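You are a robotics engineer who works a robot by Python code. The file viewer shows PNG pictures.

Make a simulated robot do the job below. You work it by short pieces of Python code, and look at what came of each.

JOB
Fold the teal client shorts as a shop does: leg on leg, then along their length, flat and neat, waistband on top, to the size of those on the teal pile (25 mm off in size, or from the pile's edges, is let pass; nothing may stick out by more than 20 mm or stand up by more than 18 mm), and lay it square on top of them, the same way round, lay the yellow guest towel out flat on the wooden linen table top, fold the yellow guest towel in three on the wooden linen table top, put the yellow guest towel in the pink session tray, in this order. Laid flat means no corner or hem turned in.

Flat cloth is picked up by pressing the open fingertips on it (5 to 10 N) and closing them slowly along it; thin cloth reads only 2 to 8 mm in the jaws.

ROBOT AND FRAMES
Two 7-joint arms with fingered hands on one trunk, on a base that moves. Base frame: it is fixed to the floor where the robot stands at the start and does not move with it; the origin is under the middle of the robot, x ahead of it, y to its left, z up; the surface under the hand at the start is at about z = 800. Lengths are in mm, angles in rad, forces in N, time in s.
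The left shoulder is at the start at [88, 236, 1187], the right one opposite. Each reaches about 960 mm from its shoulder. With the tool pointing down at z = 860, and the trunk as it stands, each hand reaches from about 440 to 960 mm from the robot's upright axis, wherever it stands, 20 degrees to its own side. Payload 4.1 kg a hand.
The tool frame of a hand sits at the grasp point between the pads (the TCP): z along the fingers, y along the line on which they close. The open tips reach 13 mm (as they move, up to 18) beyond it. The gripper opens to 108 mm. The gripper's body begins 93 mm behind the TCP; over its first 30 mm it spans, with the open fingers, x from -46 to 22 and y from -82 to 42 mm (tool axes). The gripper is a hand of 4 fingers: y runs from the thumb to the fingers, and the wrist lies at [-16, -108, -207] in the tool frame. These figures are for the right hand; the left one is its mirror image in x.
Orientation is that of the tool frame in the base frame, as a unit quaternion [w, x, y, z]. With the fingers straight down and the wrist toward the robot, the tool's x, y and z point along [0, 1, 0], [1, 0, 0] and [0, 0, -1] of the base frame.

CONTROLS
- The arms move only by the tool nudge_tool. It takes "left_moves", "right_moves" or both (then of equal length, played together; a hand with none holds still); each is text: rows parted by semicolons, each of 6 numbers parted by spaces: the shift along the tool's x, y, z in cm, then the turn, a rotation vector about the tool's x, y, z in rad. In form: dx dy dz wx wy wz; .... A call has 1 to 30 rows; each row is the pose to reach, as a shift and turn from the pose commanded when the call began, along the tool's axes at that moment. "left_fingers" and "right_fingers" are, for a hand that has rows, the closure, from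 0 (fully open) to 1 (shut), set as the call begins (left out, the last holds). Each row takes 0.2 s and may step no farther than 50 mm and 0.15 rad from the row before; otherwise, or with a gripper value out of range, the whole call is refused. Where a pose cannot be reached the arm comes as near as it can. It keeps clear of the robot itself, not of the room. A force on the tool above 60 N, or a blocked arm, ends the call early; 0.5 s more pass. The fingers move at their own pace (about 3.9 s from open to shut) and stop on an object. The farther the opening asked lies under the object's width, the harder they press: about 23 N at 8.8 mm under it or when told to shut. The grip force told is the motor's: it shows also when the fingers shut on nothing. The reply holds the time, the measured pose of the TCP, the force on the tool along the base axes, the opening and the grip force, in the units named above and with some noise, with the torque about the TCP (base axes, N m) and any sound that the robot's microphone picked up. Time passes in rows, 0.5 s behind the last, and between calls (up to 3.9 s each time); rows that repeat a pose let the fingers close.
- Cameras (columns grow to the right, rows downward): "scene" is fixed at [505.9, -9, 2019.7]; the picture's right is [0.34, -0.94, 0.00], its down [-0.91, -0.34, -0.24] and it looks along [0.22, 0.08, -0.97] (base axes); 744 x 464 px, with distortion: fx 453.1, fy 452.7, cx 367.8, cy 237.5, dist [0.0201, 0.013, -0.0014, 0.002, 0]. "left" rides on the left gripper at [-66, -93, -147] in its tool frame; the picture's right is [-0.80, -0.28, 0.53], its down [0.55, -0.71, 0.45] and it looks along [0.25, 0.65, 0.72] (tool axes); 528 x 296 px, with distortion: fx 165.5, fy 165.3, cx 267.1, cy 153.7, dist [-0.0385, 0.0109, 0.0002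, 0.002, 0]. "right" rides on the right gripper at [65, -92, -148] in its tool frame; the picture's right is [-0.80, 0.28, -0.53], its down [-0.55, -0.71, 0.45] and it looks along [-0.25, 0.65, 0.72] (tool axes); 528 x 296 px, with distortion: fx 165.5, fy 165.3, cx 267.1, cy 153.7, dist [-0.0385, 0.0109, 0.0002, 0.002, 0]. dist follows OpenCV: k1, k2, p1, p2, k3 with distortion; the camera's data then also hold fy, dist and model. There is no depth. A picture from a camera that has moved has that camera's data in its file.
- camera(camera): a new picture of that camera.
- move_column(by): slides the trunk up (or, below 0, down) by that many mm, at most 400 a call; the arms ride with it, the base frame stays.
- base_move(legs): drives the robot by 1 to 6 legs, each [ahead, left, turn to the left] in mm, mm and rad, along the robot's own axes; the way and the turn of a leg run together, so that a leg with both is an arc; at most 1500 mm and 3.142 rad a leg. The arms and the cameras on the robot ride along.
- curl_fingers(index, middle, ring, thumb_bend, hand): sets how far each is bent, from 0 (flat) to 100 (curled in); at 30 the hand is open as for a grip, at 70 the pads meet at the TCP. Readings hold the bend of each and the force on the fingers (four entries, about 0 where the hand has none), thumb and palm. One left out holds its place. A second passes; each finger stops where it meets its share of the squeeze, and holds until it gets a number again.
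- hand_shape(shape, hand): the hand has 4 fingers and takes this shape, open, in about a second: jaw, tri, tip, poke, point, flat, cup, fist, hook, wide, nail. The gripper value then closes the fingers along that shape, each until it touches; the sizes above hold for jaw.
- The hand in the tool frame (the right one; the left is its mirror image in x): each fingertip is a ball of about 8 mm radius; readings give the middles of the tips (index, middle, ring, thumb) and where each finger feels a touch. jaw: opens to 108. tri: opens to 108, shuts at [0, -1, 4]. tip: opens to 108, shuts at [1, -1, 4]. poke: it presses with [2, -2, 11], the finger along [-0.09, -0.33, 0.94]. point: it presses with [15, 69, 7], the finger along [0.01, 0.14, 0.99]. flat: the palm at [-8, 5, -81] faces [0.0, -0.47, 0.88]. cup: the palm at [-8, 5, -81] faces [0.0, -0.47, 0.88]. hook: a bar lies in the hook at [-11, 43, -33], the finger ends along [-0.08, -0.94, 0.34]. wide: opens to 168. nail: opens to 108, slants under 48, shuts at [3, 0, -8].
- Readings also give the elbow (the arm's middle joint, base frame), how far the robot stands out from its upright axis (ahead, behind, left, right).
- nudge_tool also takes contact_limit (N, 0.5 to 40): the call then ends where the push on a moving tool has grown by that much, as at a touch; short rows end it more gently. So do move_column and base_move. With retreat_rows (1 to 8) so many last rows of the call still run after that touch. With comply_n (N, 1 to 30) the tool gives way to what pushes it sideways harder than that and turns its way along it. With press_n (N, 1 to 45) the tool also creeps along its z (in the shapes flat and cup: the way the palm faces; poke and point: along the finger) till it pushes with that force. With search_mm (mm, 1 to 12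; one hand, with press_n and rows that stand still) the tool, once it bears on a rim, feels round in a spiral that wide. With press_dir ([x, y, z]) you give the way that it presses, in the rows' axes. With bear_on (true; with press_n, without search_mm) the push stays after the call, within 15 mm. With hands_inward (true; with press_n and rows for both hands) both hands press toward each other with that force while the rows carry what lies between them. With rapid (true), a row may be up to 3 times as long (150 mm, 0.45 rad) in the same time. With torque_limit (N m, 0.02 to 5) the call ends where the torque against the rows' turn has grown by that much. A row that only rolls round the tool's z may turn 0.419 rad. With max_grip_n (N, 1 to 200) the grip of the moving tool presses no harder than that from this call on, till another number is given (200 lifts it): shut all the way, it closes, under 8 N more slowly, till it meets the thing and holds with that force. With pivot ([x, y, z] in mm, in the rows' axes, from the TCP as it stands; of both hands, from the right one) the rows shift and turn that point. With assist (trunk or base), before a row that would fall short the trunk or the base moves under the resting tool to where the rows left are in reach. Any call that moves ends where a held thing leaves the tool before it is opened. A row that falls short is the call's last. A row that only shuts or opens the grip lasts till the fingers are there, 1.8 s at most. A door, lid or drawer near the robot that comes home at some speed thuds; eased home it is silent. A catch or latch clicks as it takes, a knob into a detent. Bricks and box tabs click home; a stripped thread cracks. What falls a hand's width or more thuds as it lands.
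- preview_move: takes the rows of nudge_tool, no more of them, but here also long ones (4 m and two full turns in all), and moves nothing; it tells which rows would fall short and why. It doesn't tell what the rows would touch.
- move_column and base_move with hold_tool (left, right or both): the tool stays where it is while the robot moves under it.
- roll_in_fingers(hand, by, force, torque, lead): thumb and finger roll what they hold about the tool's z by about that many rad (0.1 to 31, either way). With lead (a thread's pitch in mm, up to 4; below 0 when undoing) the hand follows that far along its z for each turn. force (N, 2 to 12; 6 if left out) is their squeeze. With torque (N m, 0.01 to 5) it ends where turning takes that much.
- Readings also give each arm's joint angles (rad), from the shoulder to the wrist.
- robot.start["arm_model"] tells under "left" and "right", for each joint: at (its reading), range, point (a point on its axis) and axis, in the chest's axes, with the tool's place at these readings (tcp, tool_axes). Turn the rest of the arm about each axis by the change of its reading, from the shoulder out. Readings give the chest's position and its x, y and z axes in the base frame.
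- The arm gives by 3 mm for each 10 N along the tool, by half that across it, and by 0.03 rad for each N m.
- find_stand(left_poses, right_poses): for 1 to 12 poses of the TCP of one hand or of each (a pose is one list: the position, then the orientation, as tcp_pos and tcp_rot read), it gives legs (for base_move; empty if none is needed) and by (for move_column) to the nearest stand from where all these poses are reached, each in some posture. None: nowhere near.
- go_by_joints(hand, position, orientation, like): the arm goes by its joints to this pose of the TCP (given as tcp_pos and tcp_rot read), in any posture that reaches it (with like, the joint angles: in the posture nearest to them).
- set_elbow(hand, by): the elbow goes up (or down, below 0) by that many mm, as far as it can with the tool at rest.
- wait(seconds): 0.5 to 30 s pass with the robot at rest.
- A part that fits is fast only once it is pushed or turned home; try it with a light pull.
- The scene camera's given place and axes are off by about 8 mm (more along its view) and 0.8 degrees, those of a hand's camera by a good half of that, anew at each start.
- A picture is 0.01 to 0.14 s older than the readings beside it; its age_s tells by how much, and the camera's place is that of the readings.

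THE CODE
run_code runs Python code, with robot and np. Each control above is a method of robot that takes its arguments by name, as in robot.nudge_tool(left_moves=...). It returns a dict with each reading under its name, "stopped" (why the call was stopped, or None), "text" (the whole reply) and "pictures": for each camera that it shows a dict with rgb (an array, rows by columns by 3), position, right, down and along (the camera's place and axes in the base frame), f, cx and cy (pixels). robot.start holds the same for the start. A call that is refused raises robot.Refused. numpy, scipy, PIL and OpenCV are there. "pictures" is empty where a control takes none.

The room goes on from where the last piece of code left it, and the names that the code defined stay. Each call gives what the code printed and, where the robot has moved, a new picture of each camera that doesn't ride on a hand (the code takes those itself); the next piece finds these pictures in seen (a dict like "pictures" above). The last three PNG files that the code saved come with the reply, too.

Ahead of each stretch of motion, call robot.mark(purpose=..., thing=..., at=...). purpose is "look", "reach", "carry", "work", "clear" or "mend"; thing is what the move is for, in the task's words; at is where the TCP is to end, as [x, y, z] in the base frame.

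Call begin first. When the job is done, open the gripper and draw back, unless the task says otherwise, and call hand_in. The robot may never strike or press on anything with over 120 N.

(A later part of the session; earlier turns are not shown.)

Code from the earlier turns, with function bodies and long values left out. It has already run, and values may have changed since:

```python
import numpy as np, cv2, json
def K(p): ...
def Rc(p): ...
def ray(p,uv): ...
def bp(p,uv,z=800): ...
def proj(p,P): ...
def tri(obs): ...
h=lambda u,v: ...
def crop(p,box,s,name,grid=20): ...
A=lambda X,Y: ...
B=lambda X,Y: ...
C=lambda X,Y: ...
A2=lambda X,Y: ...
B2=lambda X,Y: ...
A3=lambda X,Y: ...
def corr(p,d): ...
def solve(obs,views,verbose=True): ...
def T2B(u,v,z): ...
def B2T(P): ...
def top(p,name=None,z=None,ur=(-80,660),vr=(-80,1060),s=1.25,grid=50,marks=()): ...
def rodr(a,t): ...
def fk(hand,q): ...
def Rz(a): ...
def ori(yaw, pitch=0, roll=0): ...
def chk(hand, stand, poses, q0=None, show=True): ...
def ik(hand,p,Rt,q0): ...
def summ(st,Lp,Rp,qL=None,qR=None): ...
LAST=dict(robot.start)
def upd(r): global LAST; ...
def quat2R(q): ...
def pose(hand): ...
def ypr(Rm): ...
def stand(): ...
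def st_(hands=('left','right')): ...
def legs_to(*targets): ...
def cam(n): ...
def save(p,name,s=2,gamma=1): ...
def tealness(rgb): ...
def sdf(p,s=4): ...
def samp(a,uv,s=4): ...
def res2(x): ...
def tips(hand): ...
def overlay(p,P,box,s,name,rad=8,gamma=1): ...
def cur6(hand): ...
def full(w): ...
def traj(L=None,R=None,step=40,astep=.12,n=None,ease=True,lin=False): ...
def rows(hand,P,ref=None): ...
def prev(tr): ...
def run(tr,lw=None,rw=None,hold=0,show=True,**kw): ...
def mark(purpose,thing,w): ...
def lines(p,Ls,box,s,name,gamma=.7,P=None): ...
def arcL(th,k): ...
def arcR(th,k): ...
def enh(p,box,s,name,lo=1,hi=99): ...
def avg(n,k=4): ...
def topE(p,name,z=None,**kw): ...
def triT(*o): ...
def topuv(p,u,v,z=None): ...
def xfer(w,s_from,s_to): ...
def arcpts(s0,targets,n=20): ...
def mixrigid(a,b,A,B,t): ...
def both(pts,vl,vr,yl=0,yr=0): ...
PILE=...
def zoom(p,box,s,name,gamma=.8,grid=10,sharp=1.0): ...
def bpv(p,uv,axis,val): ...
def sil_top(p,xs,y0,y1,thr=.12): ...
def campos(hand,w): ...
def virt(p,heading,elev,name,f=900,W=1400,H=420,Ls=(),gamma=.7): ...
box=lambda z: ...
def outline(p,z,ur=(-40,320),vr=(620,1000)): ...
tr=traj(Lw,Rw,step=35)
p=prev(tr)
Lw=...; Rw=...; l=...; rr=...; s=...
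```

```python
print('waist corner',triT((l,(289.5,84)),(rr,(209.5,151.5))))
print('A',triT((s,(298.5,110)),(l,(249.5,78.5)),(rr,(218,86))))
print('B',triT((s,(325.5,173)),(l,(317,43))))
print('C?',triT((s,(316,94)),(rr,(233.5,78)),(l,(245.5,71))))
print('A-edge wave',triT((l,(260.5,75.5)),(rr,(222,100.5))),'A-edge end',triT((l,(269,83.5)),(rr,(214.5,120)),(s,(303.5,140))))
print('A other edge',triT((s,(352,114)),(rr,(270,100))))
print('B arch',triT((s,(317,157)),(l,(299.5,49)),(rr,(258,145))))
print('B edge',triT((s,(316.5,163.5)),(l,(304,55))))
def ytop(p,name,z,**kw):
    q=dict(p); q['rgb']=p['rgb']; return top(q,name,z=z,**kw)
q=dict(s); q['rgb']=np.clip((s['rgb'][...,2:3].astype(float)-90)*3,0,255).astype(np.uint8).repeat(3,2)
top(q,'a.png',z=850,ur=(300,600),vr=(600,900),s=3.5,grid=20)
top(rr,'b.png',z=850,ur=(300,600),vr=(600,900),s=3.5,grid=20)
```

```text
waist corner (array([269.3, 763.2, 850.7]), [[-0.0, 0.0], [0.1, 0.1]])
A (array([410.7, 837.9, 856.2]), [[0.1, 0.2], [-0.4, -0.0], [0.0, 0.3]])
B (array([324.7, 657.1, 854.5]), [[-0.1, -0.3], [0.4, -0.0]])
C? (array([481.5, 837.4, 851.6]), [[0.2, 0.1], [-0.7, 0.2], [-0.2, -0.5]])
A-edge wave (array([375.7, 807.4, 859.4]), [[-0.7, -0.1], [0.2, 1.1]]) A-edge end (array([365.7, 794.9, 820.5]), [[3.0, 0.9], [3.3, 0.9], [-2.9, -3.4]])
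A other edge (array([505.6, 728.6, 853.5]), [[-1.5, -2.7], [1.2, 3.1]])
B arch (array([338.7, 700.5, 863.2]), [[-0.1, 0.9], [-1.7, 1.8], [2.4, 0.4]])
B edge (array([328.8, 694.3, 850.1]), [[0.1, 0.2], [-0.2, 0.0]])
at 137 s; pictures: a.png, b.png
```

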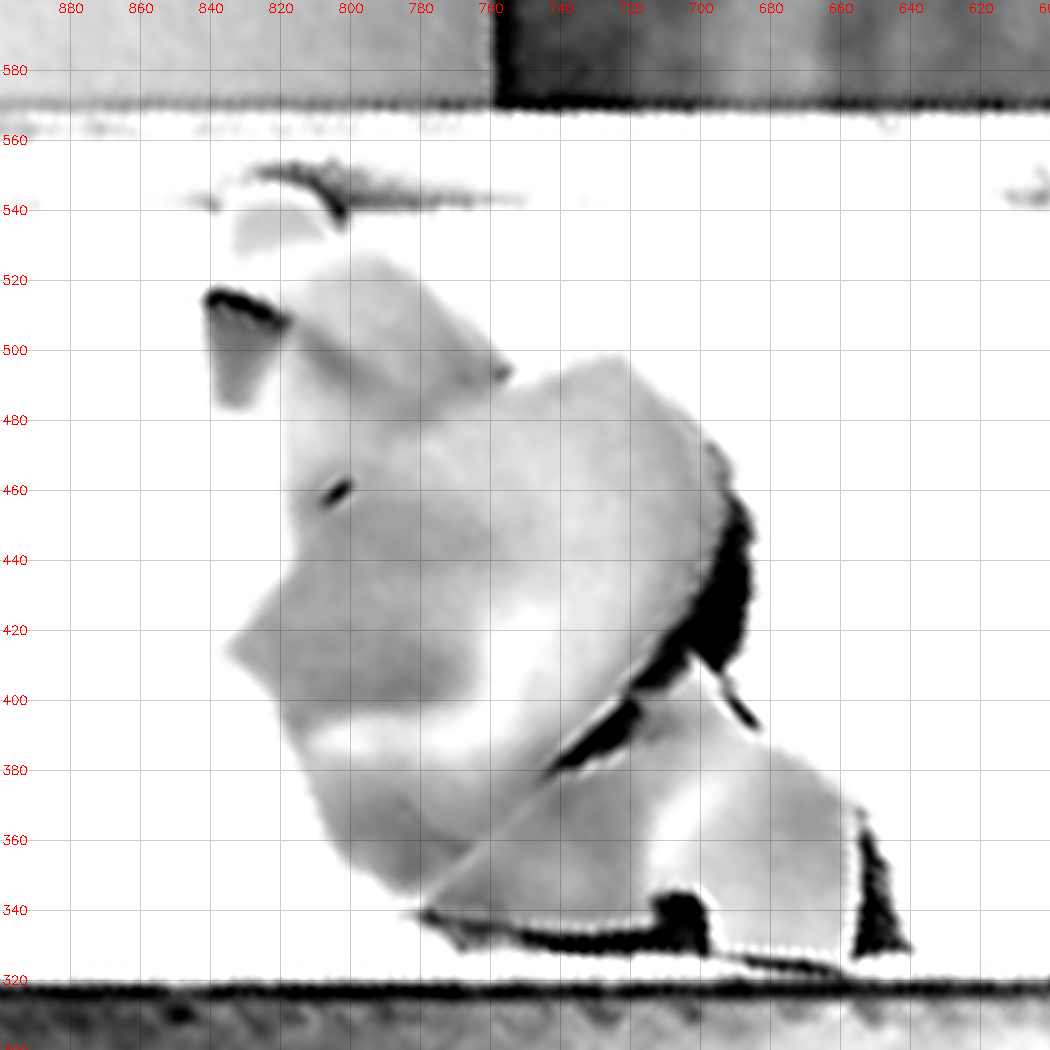

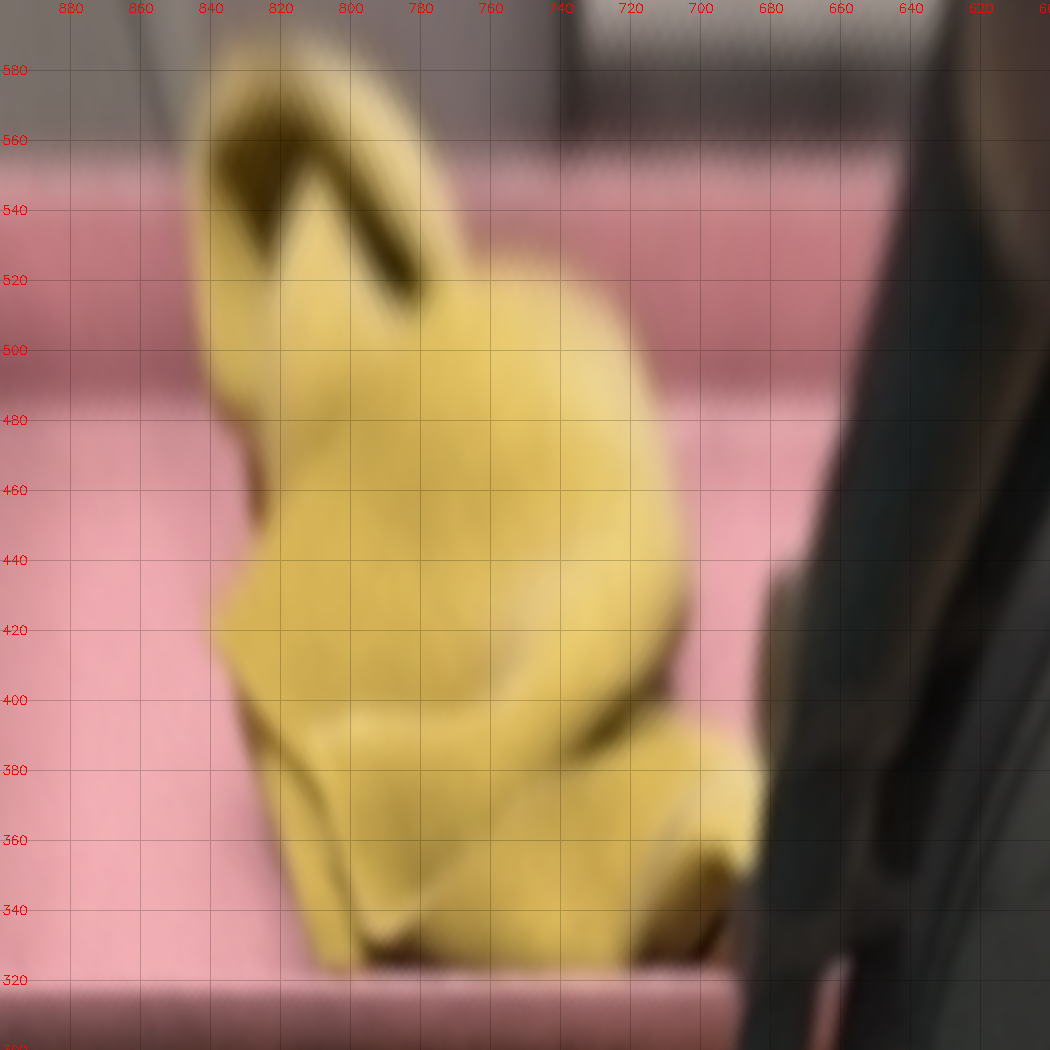

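```python
qL0=np.array(LAST['left_joint angles']); qR0=np.array(LAST['right_joint angles']); print(stand())
for st in [(-501,820,1,1177),(-400,820,-10,1177),(-380,760,-20,1177),(-380,860,-20,1177),(-380,900,-35,1177),(-330,700,-10,1177)]:
    for yw,pt in ((-40,42),(-55,42),(-70,42)):
        a,q=chk('left',st,[(250,900,980,yw/2,pt/2),(390,860,900,yw,pt),(411,826,858,yw,pt)],qL0,show=False)
        print(st,yw,' '.join('%3.0f/%.2f/m%.2f/e%.1f'%x for x in a),q.round(2))
```

```text
(np.float64(-501.0918862346179), np.float64(819.9452485101774), np.float64(1.3178029288008914), 1177.5)
(-501, 820, 1, 1177) -40   0/0.00/m0.52/e1.6   0/0.00/m0.60/e0.6   2/0.01/m0.13/e0.2 [ 1.34  0.18 -1.65  0.17 -2.67 -0.5  -1.85]
(-501, 820, 1, 1177) -55   0/0.00/m0.67/e1.5   4/0.02/m0.04/e0.2  24/0.10/m0.04/e0.1 [ 1.35  0.19 -1.63  0.12 -2.82 -0.7  -1.8 ]
(-501, 820, 1, 1177) -70   0/0.00/m0.56/e1.5  27/0.14/m0.04/e0.1  46/0.22/m0.04/e0.1 [ 1.37  0.21 -1.7   0.12 -2.82 -0.85 -1.81]
(-400, 820, -10, 1177) -40   0/0.00/m0.35/e2.1   0/0.00/m0.37/e1.5   0/0.00/m0.38/e1.3 [ 0.85  0.82 -0.95  1.29 -2.48  0.05 -2.61]
(-400, 820, -10, 1177) -55   0/0.00/m0.42/e2.1   0/0.00/m0.58/e1.3   0/0.00/m0.60/e1.1 [ 1.27  0.84 -1.73  1.05 -2.22 -0.49 -2.4 ]
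(-400, 820, -10, 1177) -70   0/0.00/m0.48/e2.0   0/0.00/m0.47/e1.0   0/0.00/m0.51/e0.7 [ 1.37  0.7  -1.99  0.75 -2.35 -0.89 -2.12]
(-380, 760, -20, 1177) -40   0/0.00/m0.22/e2.3   0/0.00/m0.41/e1.7   0/0.00/m0.39/e1.5 [ 0.49  1.12 -0.67  1.52 -2.47  0.03 -2.6 ]
(-380, 760, -20, 1177) -55   0/0.00/m0.27/e2.2   0/0.00/m0.52/e1.5   0/0.00/m0.53/e1.3 [ 1.04  1.23 -1.54  1.31 -2.26 -0.49 -2.47]
(-380, 760, -20, 1177) -70   0/0.00/m0.32/e2.2   0/0.00/m0.40/e1.2   0/0.00/m0.48/e1.1 [ 1.25  1.12 -1.89  1.06 -2.38 -0.87 -2.25]
(-380, 860, -20, 1177) -40   0/0.00/m0.21/e2.3   0/0.00/m0.24/e1.7   0/0.00/m0.23/e1.5 [ 0.54  0.88 -0.57  1.53 -2.63  0.24 -2.62]
(-380, 860, -20, 1177) -55   0/0.00/m0.24/e2.3   0/0.00/m0.51/e1.5   0/0.00/m0.45/e1.3 [ 0.99  1.08 -1.34  1.32 -2.28 -0.28 -2.55]
(-380, 860, -20, 1177) -70   0/0.00/m0.29/e2.2   0/0.00/m0.47/e1.3   0/0.00/m0.55/e1.1 [ 1.29  0.99 -1.86  1.08 -2.32 -0.71 -2.3 ]
(-380, 900, -35, 1177) -40   0/0.00/m0.08/e2.4   0/0.00/m0.20/e1.8   0/0.00/m0.17/e1.7 [ 0.17  0.94 -0.17  1.69 -2.69  0.33 -2.63]
(-380, 900, -35, 1177) -55   0/0.00/m0.13/e2.4   0/0.00/m0.48/e1.7   0/0.00/m0.41/e1.5 [ 0.47  1.27 -0.78  1.5  -2.37 -0.14 -2.59]
(-380, 900, -35, 1177) -70   0/0.00/m0.18/e2.3   0/0.00/m0.46/e1.5   0/0.00/m0.56/e1.3 [ 1.03  1.33 -1.61  1.29 -2.3  -0.62 -2.41]
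(-330, 700, -10, 1177) -40   0/0.00/m0.19/e2.3   0/0.00/m0.45/e1.7   0/0.00/m0.40/e1.6 [ 0.63  1.11 -0.87  1.56 -2.44 -0.04 -2.6 ]
(-330, 700, -10, 1177) -55   0/0.00/m0.25/e2.3   0/0.00/m0.49/e1.5   0/0.00/m0.54/e1.3 [ 1.14  1.16 -1.64  1.35 -2.3  -0.53 -2.46]
(-330, 700, -10, 1177) -70   0/0.00/m0.31/e2.2   0/0.00/m0.38/e1.3   0/0.00/m0.45/e1.1 [ 1.31  1.03 -1.94  1.1  -2.41 -0.9  -2.26]
at 137 s; pictures: none, as the robot has not moved
```

```python
st_()
for st in [(-370,700,-15,1177),(-380,640,-10,1177),(-370,640,-20,1177)]:
    a,q=chk('left',st,[(250,900,980,-30,20),(385,872,890,-60,42),(411,826,860,-60,42),(400,800,1100,-50,42),(330,700,1380,-25,50)],qL0,show=False)
    print(st,' '.join('%3.0f/%.2f/m%.2f/e%.1f'%x for x in a),q.round(2))
ST5=(-375,690,-15)
print(legs_to(ST5), xfer(cur6('left'),stand(),ST5).round(), xfer(cur6('right'),stand(),ST5).round())
print(np.linalg.norm(arcpts(stand(),[ST5])-[30,968],axis=1).min())
```

```text
t 137.2 stand [-501.1  819.9    1.3 1177.5]
  left [ 21.2 859.7 929.5] ypr [-0.2 -0.7  0.4] F [ 1.  -0.4 -0.3] w 25.2 g 0.2 ff [0.1, 0.0, 0.0, 0.0, 0.0, 0.0] q [ 1.99  0.65 -1.94  2.05 -2.06  1.05 -1.15]
  right [214.8 690.  927.3] ypr [ 4.9  4.1 -0.3] F [-1.6  1.   0.5] w 23.4 g 0.1 ff [0.0, 0.0, 0.0, 0.0, 0.0, 0.1] q [ 1.03  0.79 -0.76  1.62 -2.39  1.33 -2.34]
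(-370, 700, -15, 1177)   0/0.00/m0.35/e2.2   0/0.00/m0.45/e1.3   0/0.00/m0.53/e1.2   0/0.00/m0.53/e1.6   0/0.00/m0.62/e1.9 [ 1.97  1.39 -1.3   1.9  -2.25  0.89 -1.96]
(-380, 640, -10, 1177)   0/0.00/m0.47/e2.0   0/0.00/m0.44/e1.1   0/0.00/m0.50/e1.0   0/0.00/m0.46/e1.5   0/0.00/m0.69/e1.8 [ 1.96  1.4  -1.34  1.83 -2.17  0.72 -2.05]
(-370, 640, -20, 1177)   0/0.00/m0.41/e2.1   0/0.00/m0.41/e1.3   0/0.00/m0.49/e1.2   0/0.00/m0.29/e1.7   0/0.00/m0.55/e2.0 [ 1.89  1.66 -1.25  1.96 -2.12  0.82 -2.11]
[[141.1, -114.4, -0.2848]] [137. 581. 930. -16.  -1.   0.] [276. 364. 927. -11.   4.  -0.]
491.23186735255314
at 137 s; pictures: none, as the robot has not moved
```

```python
ST5=(-385,745,-12)
mark('reach','yellow guest towel',(411,826,860))
r=upd(robot.base_move(legs=legs_to(ST5))); st_()
def hd(yaw): return np.array([np.cos(np.radians(yaw)),np.sin(np.radians(yaw)),0])
GA=np.array([411.,824,859]); YA=-62
pre=GA-32*hd(YA)+[0,0,6]
Lw=[(270,800,965,-35,20),tuple(pre-10*hd(YA)+[0,0,45])+(YA,40),tuple(pre)+(YA,42)]
Rw=[(270,490,960,0,8),(255,520,985,8,12),(250,530,990,10,14)]
tr=traj(Lw,Rw,step=35); p=prev(tr)
if 'every row is in reach' in p['text']:
    r=run(tr,lw=40,rw=50); print(B2T(tips('left')).round(1))
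    l=avg('left'); rr=avg('right'); s=avg('scene')
    save(l,'a.png',gamma=.8); save(rr,'b.png',gamma=.8); top(s,'c.png',z=844,ur=(-40,600),vr=(560,1040),s=1.8,grid=20,marks=[PILE])
```

```text
t 139.2 stand [-387.2  743.4  -12.4 1177.6]
  left [128.6 662.1 929.1] ypr [-13.5  -0.6   0.4] F [ 1.2  1.2 -0.3] w 25.2 g 0.0 ff [0.0, 0.0, 0.0, 0.0, 0.0, 0.1] q [ 1.99  0.65 -1.94  2.04 -2.06  1.05 -1.15]
  right [277.3 452.5 928. ] ypr [-8.4  4.1 -0.2] F [-1.2 -0.3 -0.4] w 23.4 g 0.1 ff [0.1, 0.0, 0.0, 0.0, 0.1, 0.0] q [ 1.03  0.79 -0.76  1.62 -2.39  1.33 -2.34]
16 rows; every row is in reach
left fingertips at the last pose, as now bent (base frame): [[1015.0, 390.0, 875.0], [1033.0, 391.0, 874.0], [1050.0, 396.0, 879.0], [1020.0, 422.0, 848.0]]
right fingertips at the last pose, as now bent (base frame): [[793.0, 162.0, 990.0], [789.0, 144.0, 991.0], [785.0, 128.0, 995.0], [752.0, 161.0, 982.0]]
t 143.6 stand [-387.2  743.5  -12.4 1177. ]
  left [396.1 850.8 864.6] ypr [-62.3  41.7  -0. ] F [ 2.4 -0.8 -0.4] w 38.5 g 0.1 ff [0.0, 0.0, 0.0, 0.0, 0.0, 0.1] q [ 1.21  1.09 -1.67  1.15 -2.53 -0.67 -2.19]
  right [249.7 529.5 989.7] ypr [10.  13.9 -0. ] F [-0.2  0.   0. ] w 45.5 g 0.0 ff [0.1, 0.1, 0.0, 0.0, 0.0, 0.0] q [ 1.04  0.82 -0.73  1.83 -2.33  1.21 -2.45]
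[[399.9 826.3 879.6]
 [416.3 834.5 878.4]
 [429.5 844.9 882.8]
 [389.7 869.1 843.4]]
at 144 s; pictures: scene, a.png, b.png, c.png
```

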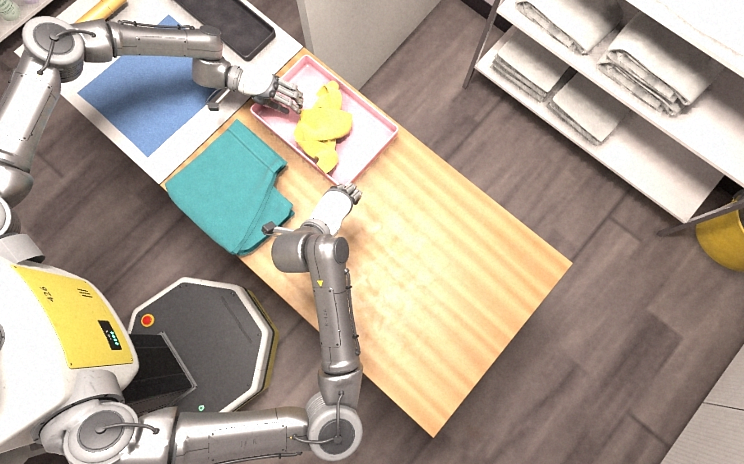

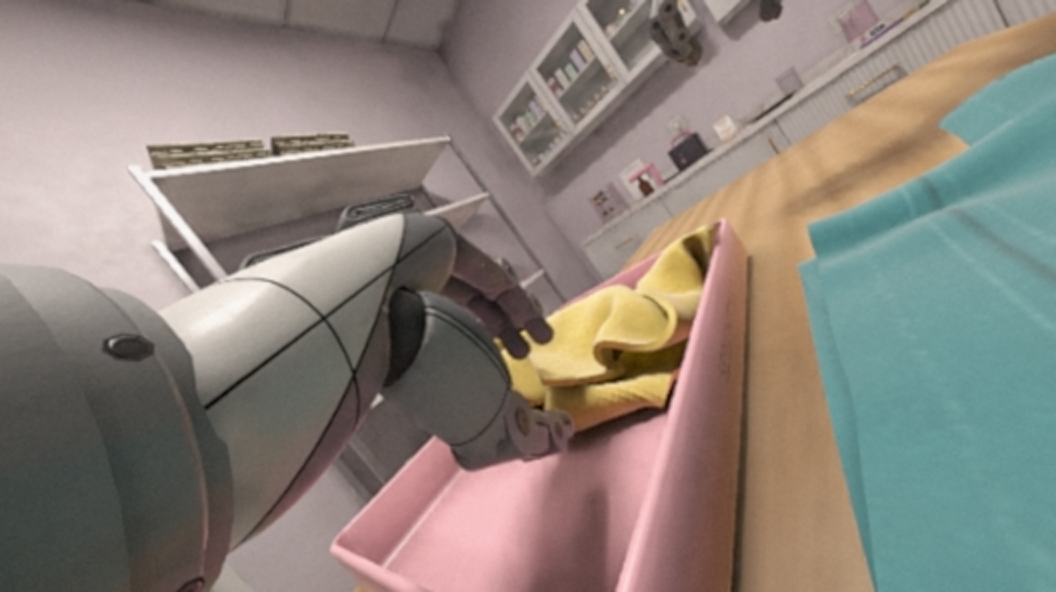

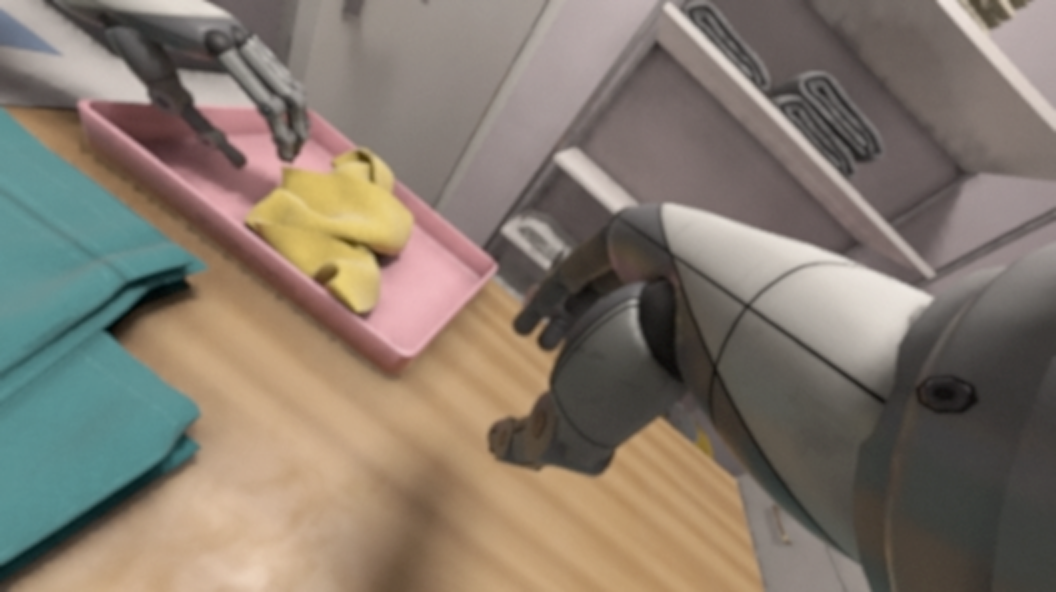

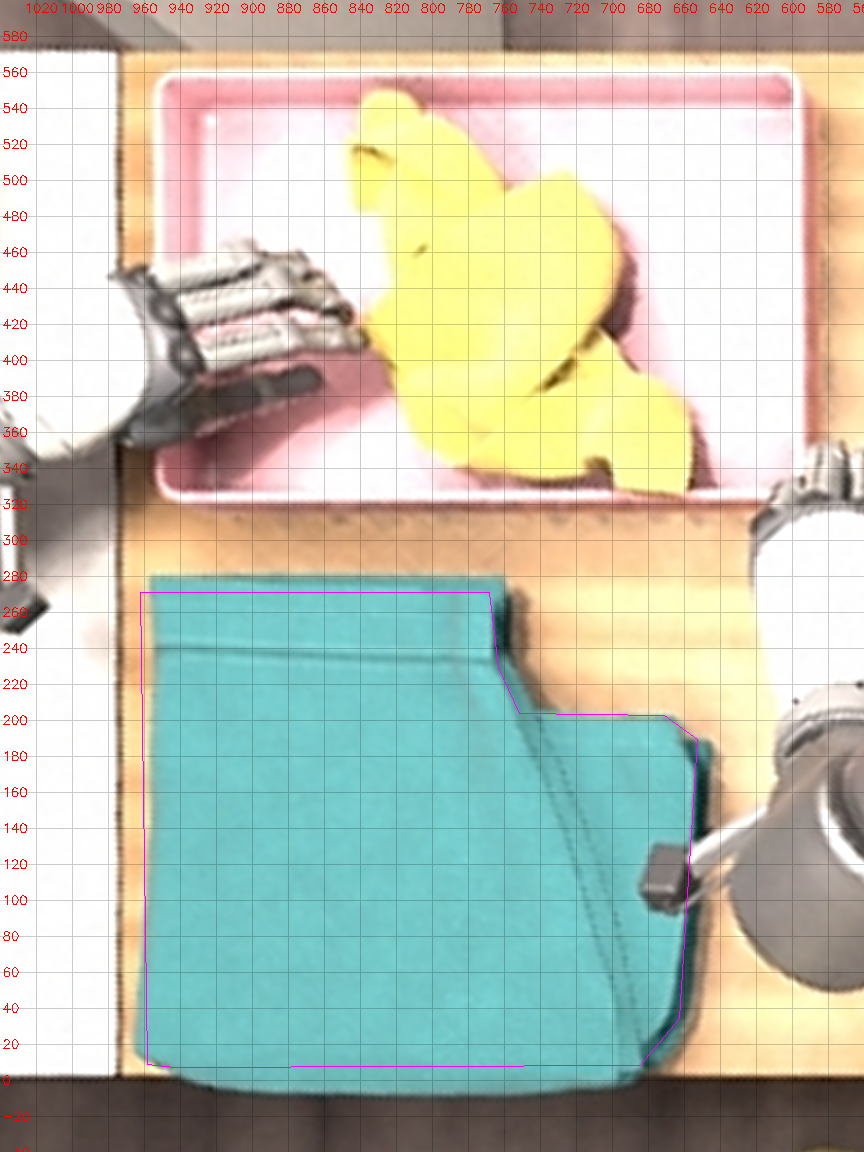

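```python
zoom(l,(240,120,360,240),9,'a.png',gamma=.8); zoom(rr,(100,55,220,165),9,'b.png',gamma=1)
print(triT((s,(298.5,110)),(l,(272,191.5)),(rr,(142,83))))
```

```text
(array([412.4, 838.6, 854.7]), [[0.5, -0.1], [-0.9, -0.6], [-1.0, 0.3]])
at 144 s; pictures: a.png, b.png
```

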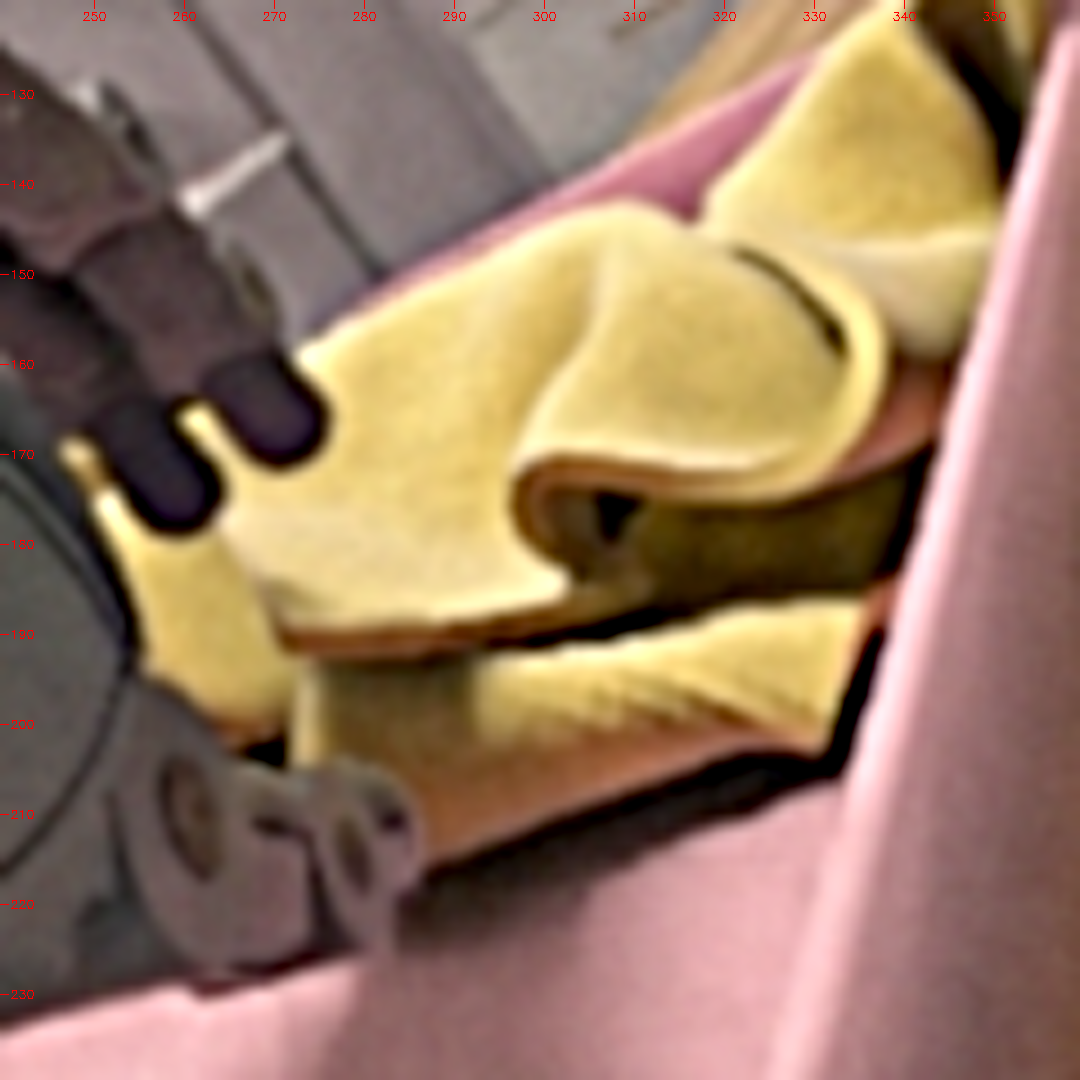

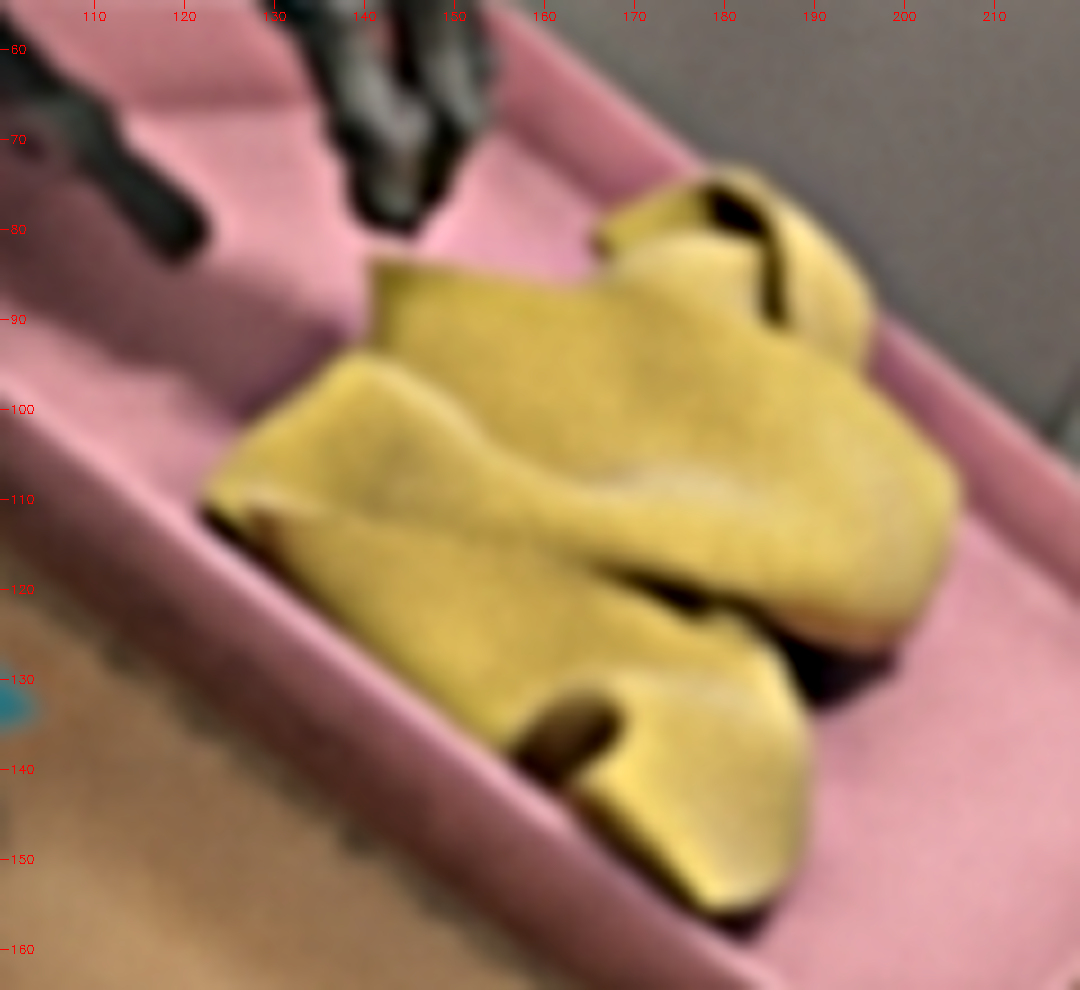

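```python
mark('reach','yellow guest towel',(412,823,852))
r=run(traj(L=[(404,834,859.5,YA,42),(417,809.5,859.5,YA,42)],n=6)); print(B2T(tips('left')).round(1))
l=avg('left',2); zoom(l,(240,120,360,240),6,'a.png',gamma=.8)
r=run(traj(L=[(412.5,822,852,YA,42)],n=7,ease=False),lw=0,hold=1); print(B2T(tips('left')).round(1))
mark('carry','yellow guest towel',(400,790,1100))
r=run(traj(L=[(412,822,880,YA,40),(415,812,945,YA+4,34)],step=20))
l=avg('left'); rr=avg('right'); s=avg('scene')
save(l,'b.png',gamma=.8); save(rr,'c.png',gamma=.8)
```

```text
t 145.3 stand [-387.2  743.5  -12.4 1177. ]
  left [416.9 809.7 859.3] ypr [-61.8  42.2   0.1] F [ 3.3 -0.   0.2] w 38.5 g 0.0 ff [0.0, 0.0, 0.0, 0.1, 0.0, 0.1] q [ 1.22  0.99 -1.65  1.07 -2.53 -0.64 -2.18]
[[420.9 785.3 874.5]
 [437.2 793.6 873.4]
 [450.2 804.2 877.7]
 [410.6 827.8 837.9]]
t 147.3 stand [-387.2  743.5  -12.4 1177. ]
  left [413.2 821.8 852.2] ypr [-61.9  42.2   0. ] F [ 2.9 -1.  -1.5] w 0.0 g 19.9 ff [0.1, 0.0, 0.0, 0.0, 0.0, 0.0] q [ 1.2   1.   -1.65  1.07 -2.53 -0.66 -2.19]
[[408.  811.5 851.4]
 [424.2 820.4 850.2]
 [438.2 833.4 852.1]
 [410.3 827.1 839. ]]
t 149.4 stand [-387.2  743.5  -12.4 1182.8]
  left [415.5 812.4 945. ] ypr [-58.2  34.   -0.1] F [ 2.6  0.1 -0.6] w 0.0 g 22.6 ff [0.0, 0.0, 0.1, 0.0, 0.1, 0.0] q [ 1.53  1.09 -1.91  1.29 -2.5  -0.43 -2.01]
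at 149 s; pictures: scene, a.png, b.png, c.png
```

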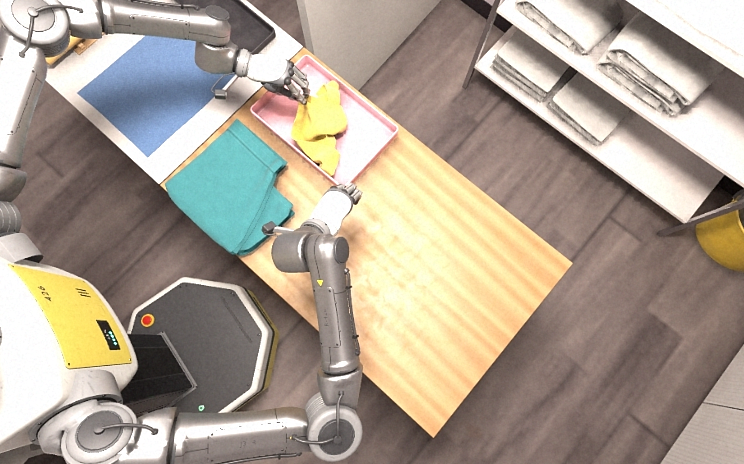

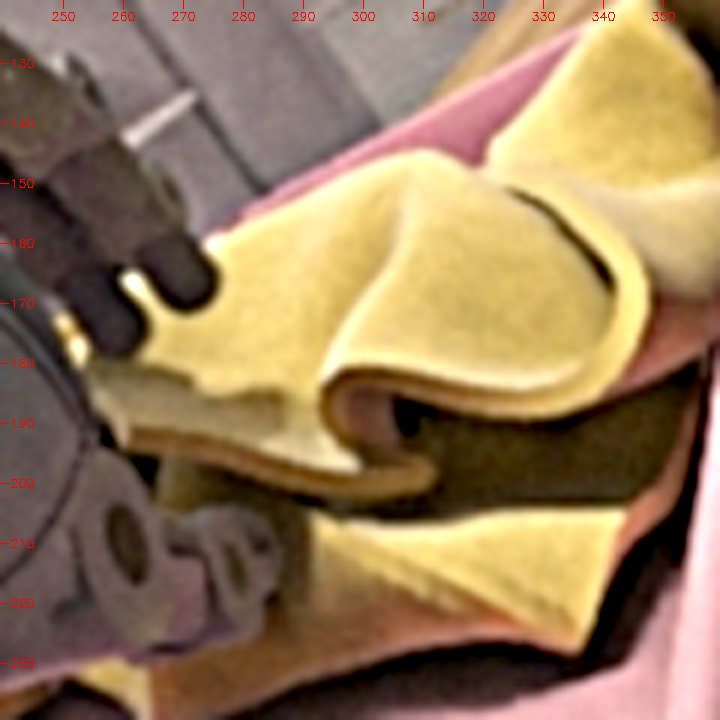

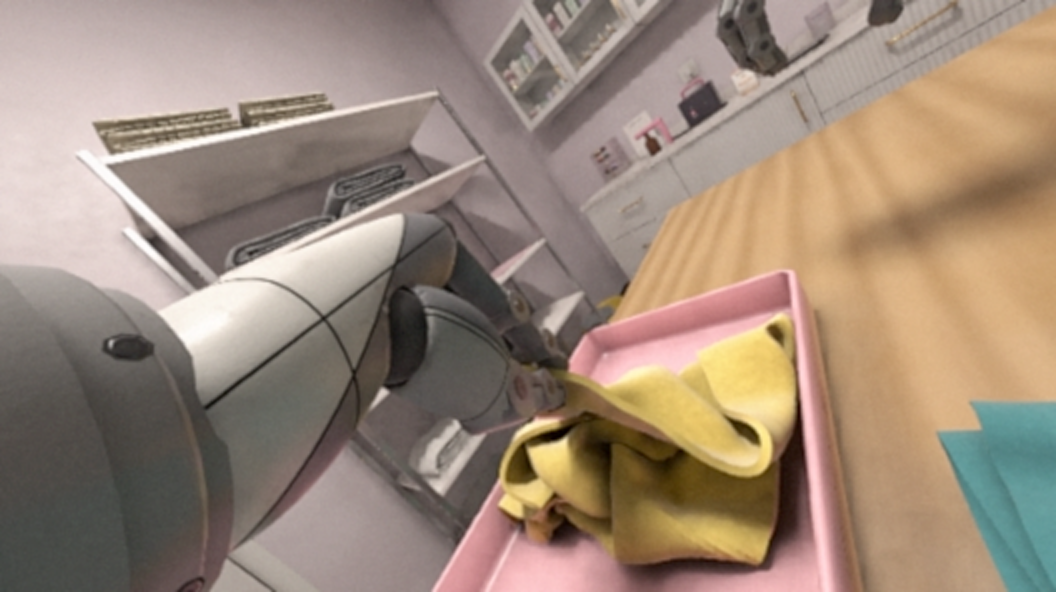

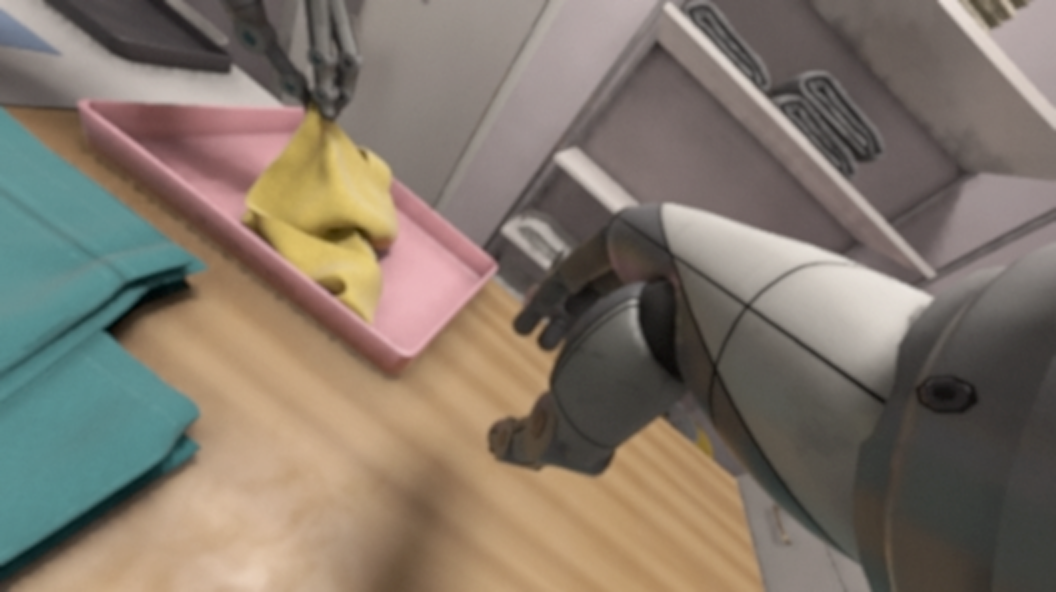

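```python
Lw=[(420,790,1100,-45,28),(415,775,1280,-30,25),(400,760,1430,-20,25)]
tr=traj(L=Lw,step=35); p=prev(tr)
if 'every row is in reach' in p['text']:
    mark('carry','yellow guest towel',Lw[-1]); r=run(tr)
    l=avg('left'); rr=avg('right'); s=avg('scene')
    save(l,'a.png',gamma=.8); save(rr,'b.png',gamma=.8); crop(s,(150,0,450,230),4,'c.png')
```

```text
18 rows; left hand would fall short: row 10, 11, 12, 13, 14, 15, 16, 17, 18 (row 10: joint 3, 5 at its end (1 is at the shoulder); short by 13.0 mm and 0.035 rad; another posture of the arm reaches the last pose; with assist the robot looks for a place from which the rows are in reach)
left fingertips at the last pose, as now bent (base frame): [[991.0, 312.0, 1427.0], [1003.0, 326.0, 1426.0], [1010.0, 343.0, 1430.0], [987.0, 326.0, 1422.0]]
at 149 s; pictures: scene
```

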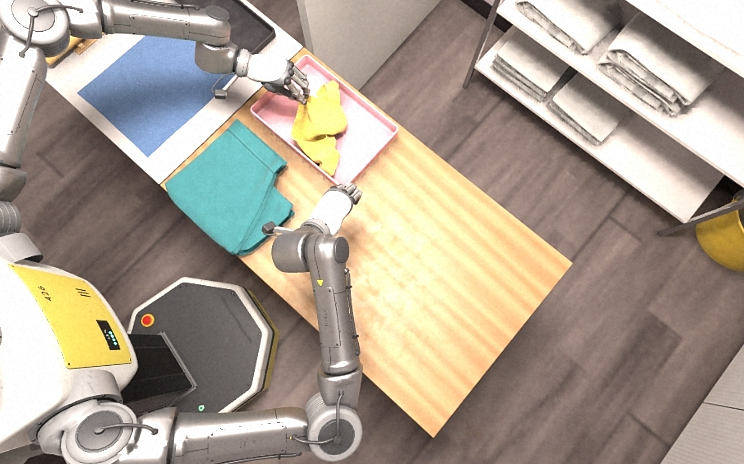

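```python
def prevq(tr):
    n=len(next(iter(tr.values()))); idx=np.arange(n) if n<=30 else np.linspace(0,n-1,30).round().astype(int)
    r=robot.preview_move(**{k+'_moves':rows(k,P[idx]) for k,P in tr.items()}); t=[x for x in r['text'].split('\n') if 'fingertips' not in x]
    return 'every row is in reach' in r['text'],' '.join(t)
V_={'a':[(415,790,1100,-45,38),(410,775,1280,-35,42),(400,760,1430,-25,45)],
'b':[(410,790,1050,-30,30),(400,775,1250,-15,28),(390,760,1430,-12,28)],
'c':[(410,790,1050,-45,10),(400,775,1250,-25,10),(390,760,1430,-12,20)],
'd':[(410,790,1050,-35,40),(400,775,1250,-15,40),(390,760,1430,-12,35)],
'e':[(415,790,1100,-58,34),(410,775,1280,-58,38),(400,760,1430,-58,42)]}
for k,w in V_.items(): print(k,prevq(traj(L=w,step=35)))
```

```text
a (True, 'every row is in reach')
b (True, 'every row is in reach')
c (False, 'left hand would fall short: row 7, 8, 9, 10, 11, 12, 13, 14, 15, 16, 17, 18, 19 (row 7: joint 3, 5 at its end (1 is at the shoulder); short by 22.0 mm and 0.052 rad; another posture of the arm reaches the last pose; with assist the robot looks for a place from which the rows are in reach)')
d (True, 'every row is in reach')
e (True, 'every row is in reach')
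at 149 s; pictures: scene
```

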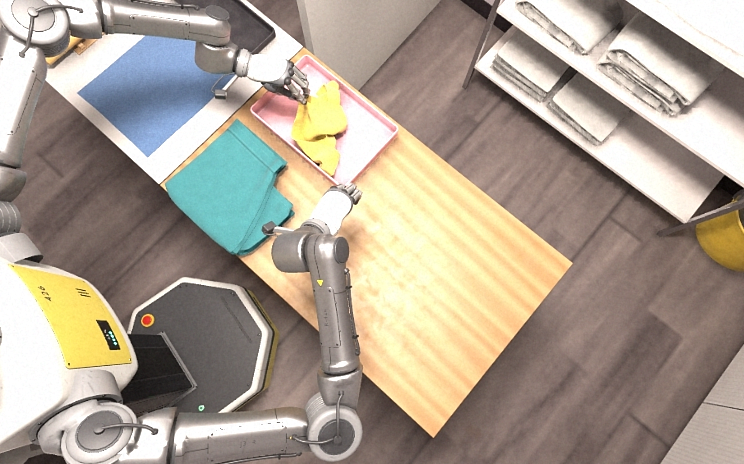

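```python
def look(a='left',b='right'):
    global l,rr,s
    l=avg('left'); rr=avg('right'); s=avg('scene')
mark('carry','yellow guest towel',V_['b'][-1]); r=run(traj(L=V_['b'],step=33))
look(); save(l,'a.png',gamma=.8); save(rr,'b.png',gamma=.8); crop(s,(150,0,450,230),4,'c.png')
```

```text
t 154.7 stand [-387.2  743.5  -12.4 1182.8]
  left [ 390.   760.5 1430. ] ypr [-12.   27.9   0. ] F [ 0.2  1.5 -2.8] w 0.0 g 22.9 ff [0.1, 0.0, 0.0, 0.0, 0.0, 0.1] q [ 2.09  1.06 -1.34  1.2  -1.81  1.16 -2.45]
at 162 s; pictures: scene, a.png, b.png, c.png
```

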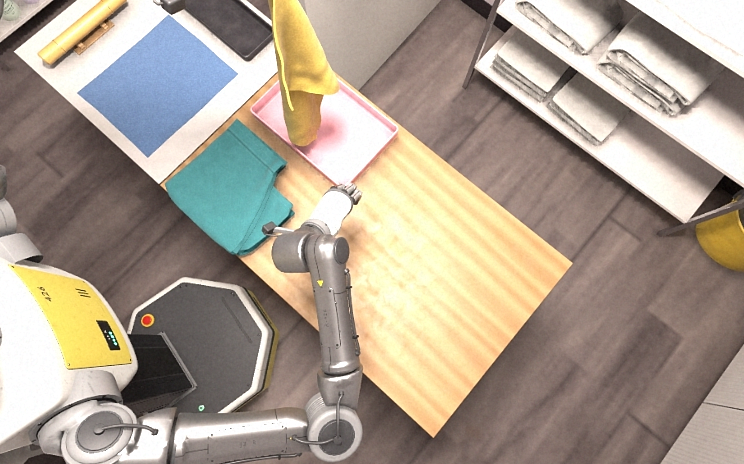

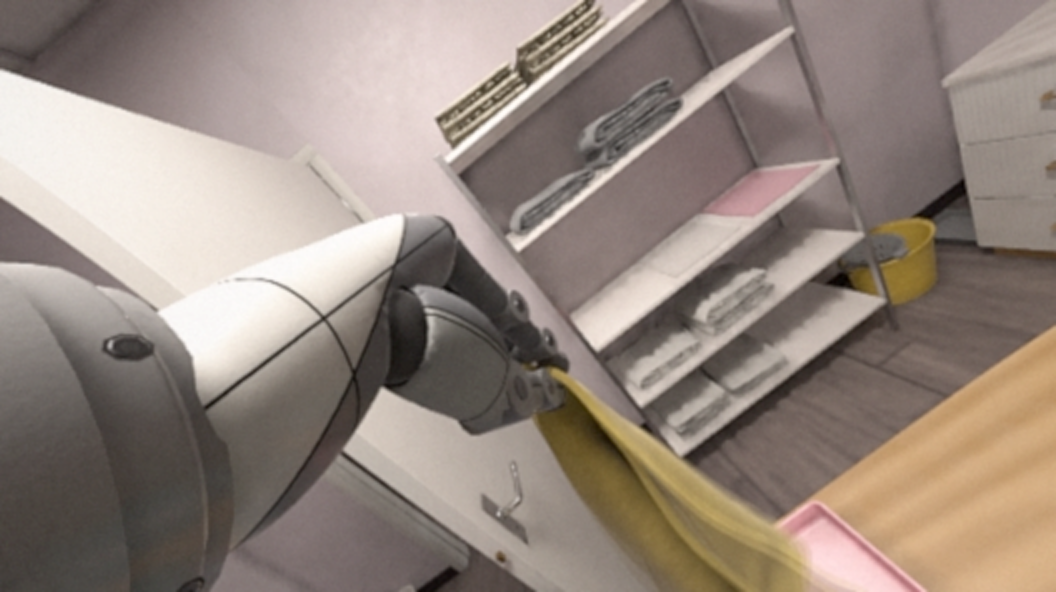

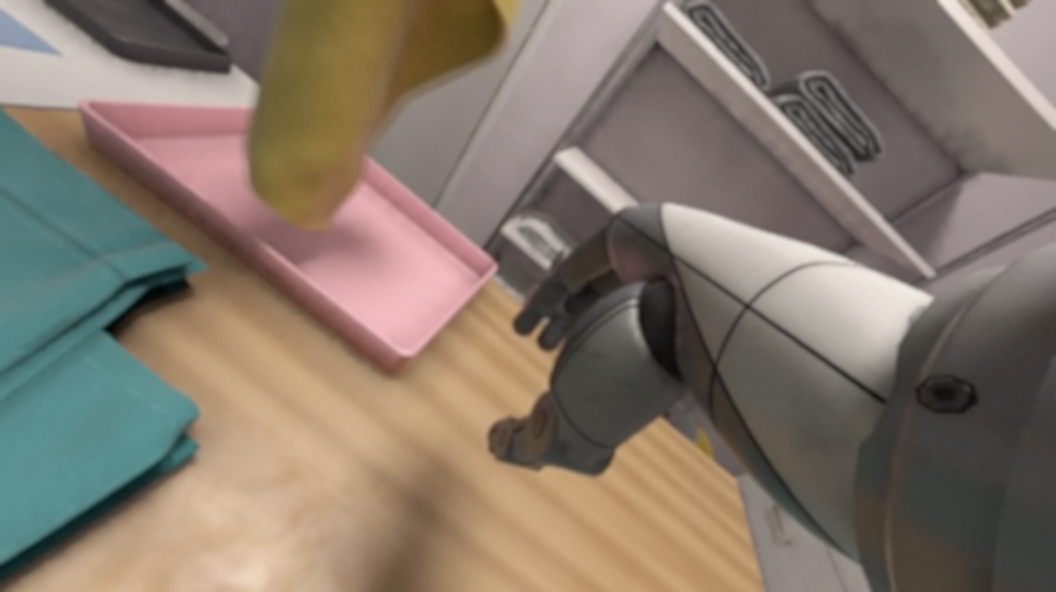

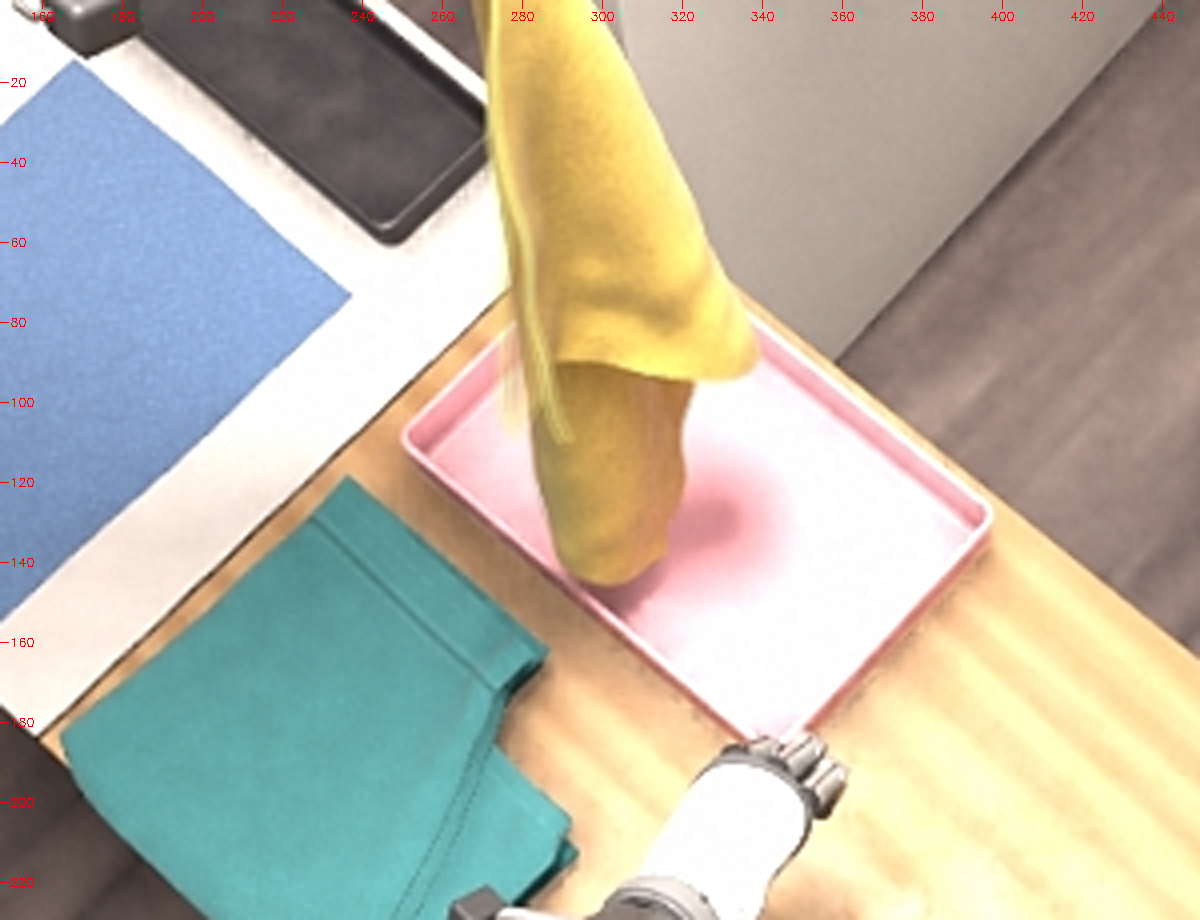

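```python
ST6=(-420,310,0)
print(xfer(cur6('left'),stand(),ST6).round(),xfer(cur6('right'),stand(),ST6).round(),np.linalg.norm(arcpts(stand(),[ST6])-[30,30],axis=1).min())
mark('carry','yellow guest towel',xfer(cur6('left'),stand(),ST6))
r=upd(robot.base_move(legs=legs_to(ST6))); st_()
l=cam('left'); rr=cam('right'); s=cam('scene')
save(l,'a.png',gamma=.8); save(rr,'b.png',gamma=.8); crop(s,(250,0,500,280),4,'c.png')
```

```text
[ 335.  494. 1430.    0.   28.    0.] [248. 238. 990.  22.  14.  -0.] 529.9990132621358
t 165.5 stand [-419.6  326.8    0.3 1182.8]
  left [ 338.3  512.8 1429.9] ypr [ 0.5 27.9 -0.1] F [ 2.   1.3 -3.2] w 0.0 g 22.9 ff [0.0, 0.1, 0.0, 0.0, 0.0, 0.0] q [ 2.09  1.06 -1.34  1.2  -1.81  1.16 -2.45]
  right [251.7 256.2 989.5] ypr [22.5 13.9  0. ] F [-0.6  0.1  0.1] w 45.5 g 0.1 ff [0.1, 0.1, 0.1, 0.0, 0.1, 0.0] q [ 1.03  0.82 -0.74  1.83 -2.34  1.21 -2.45]
at 168 s; pictures: scene, a.png, b.png, c.png
```

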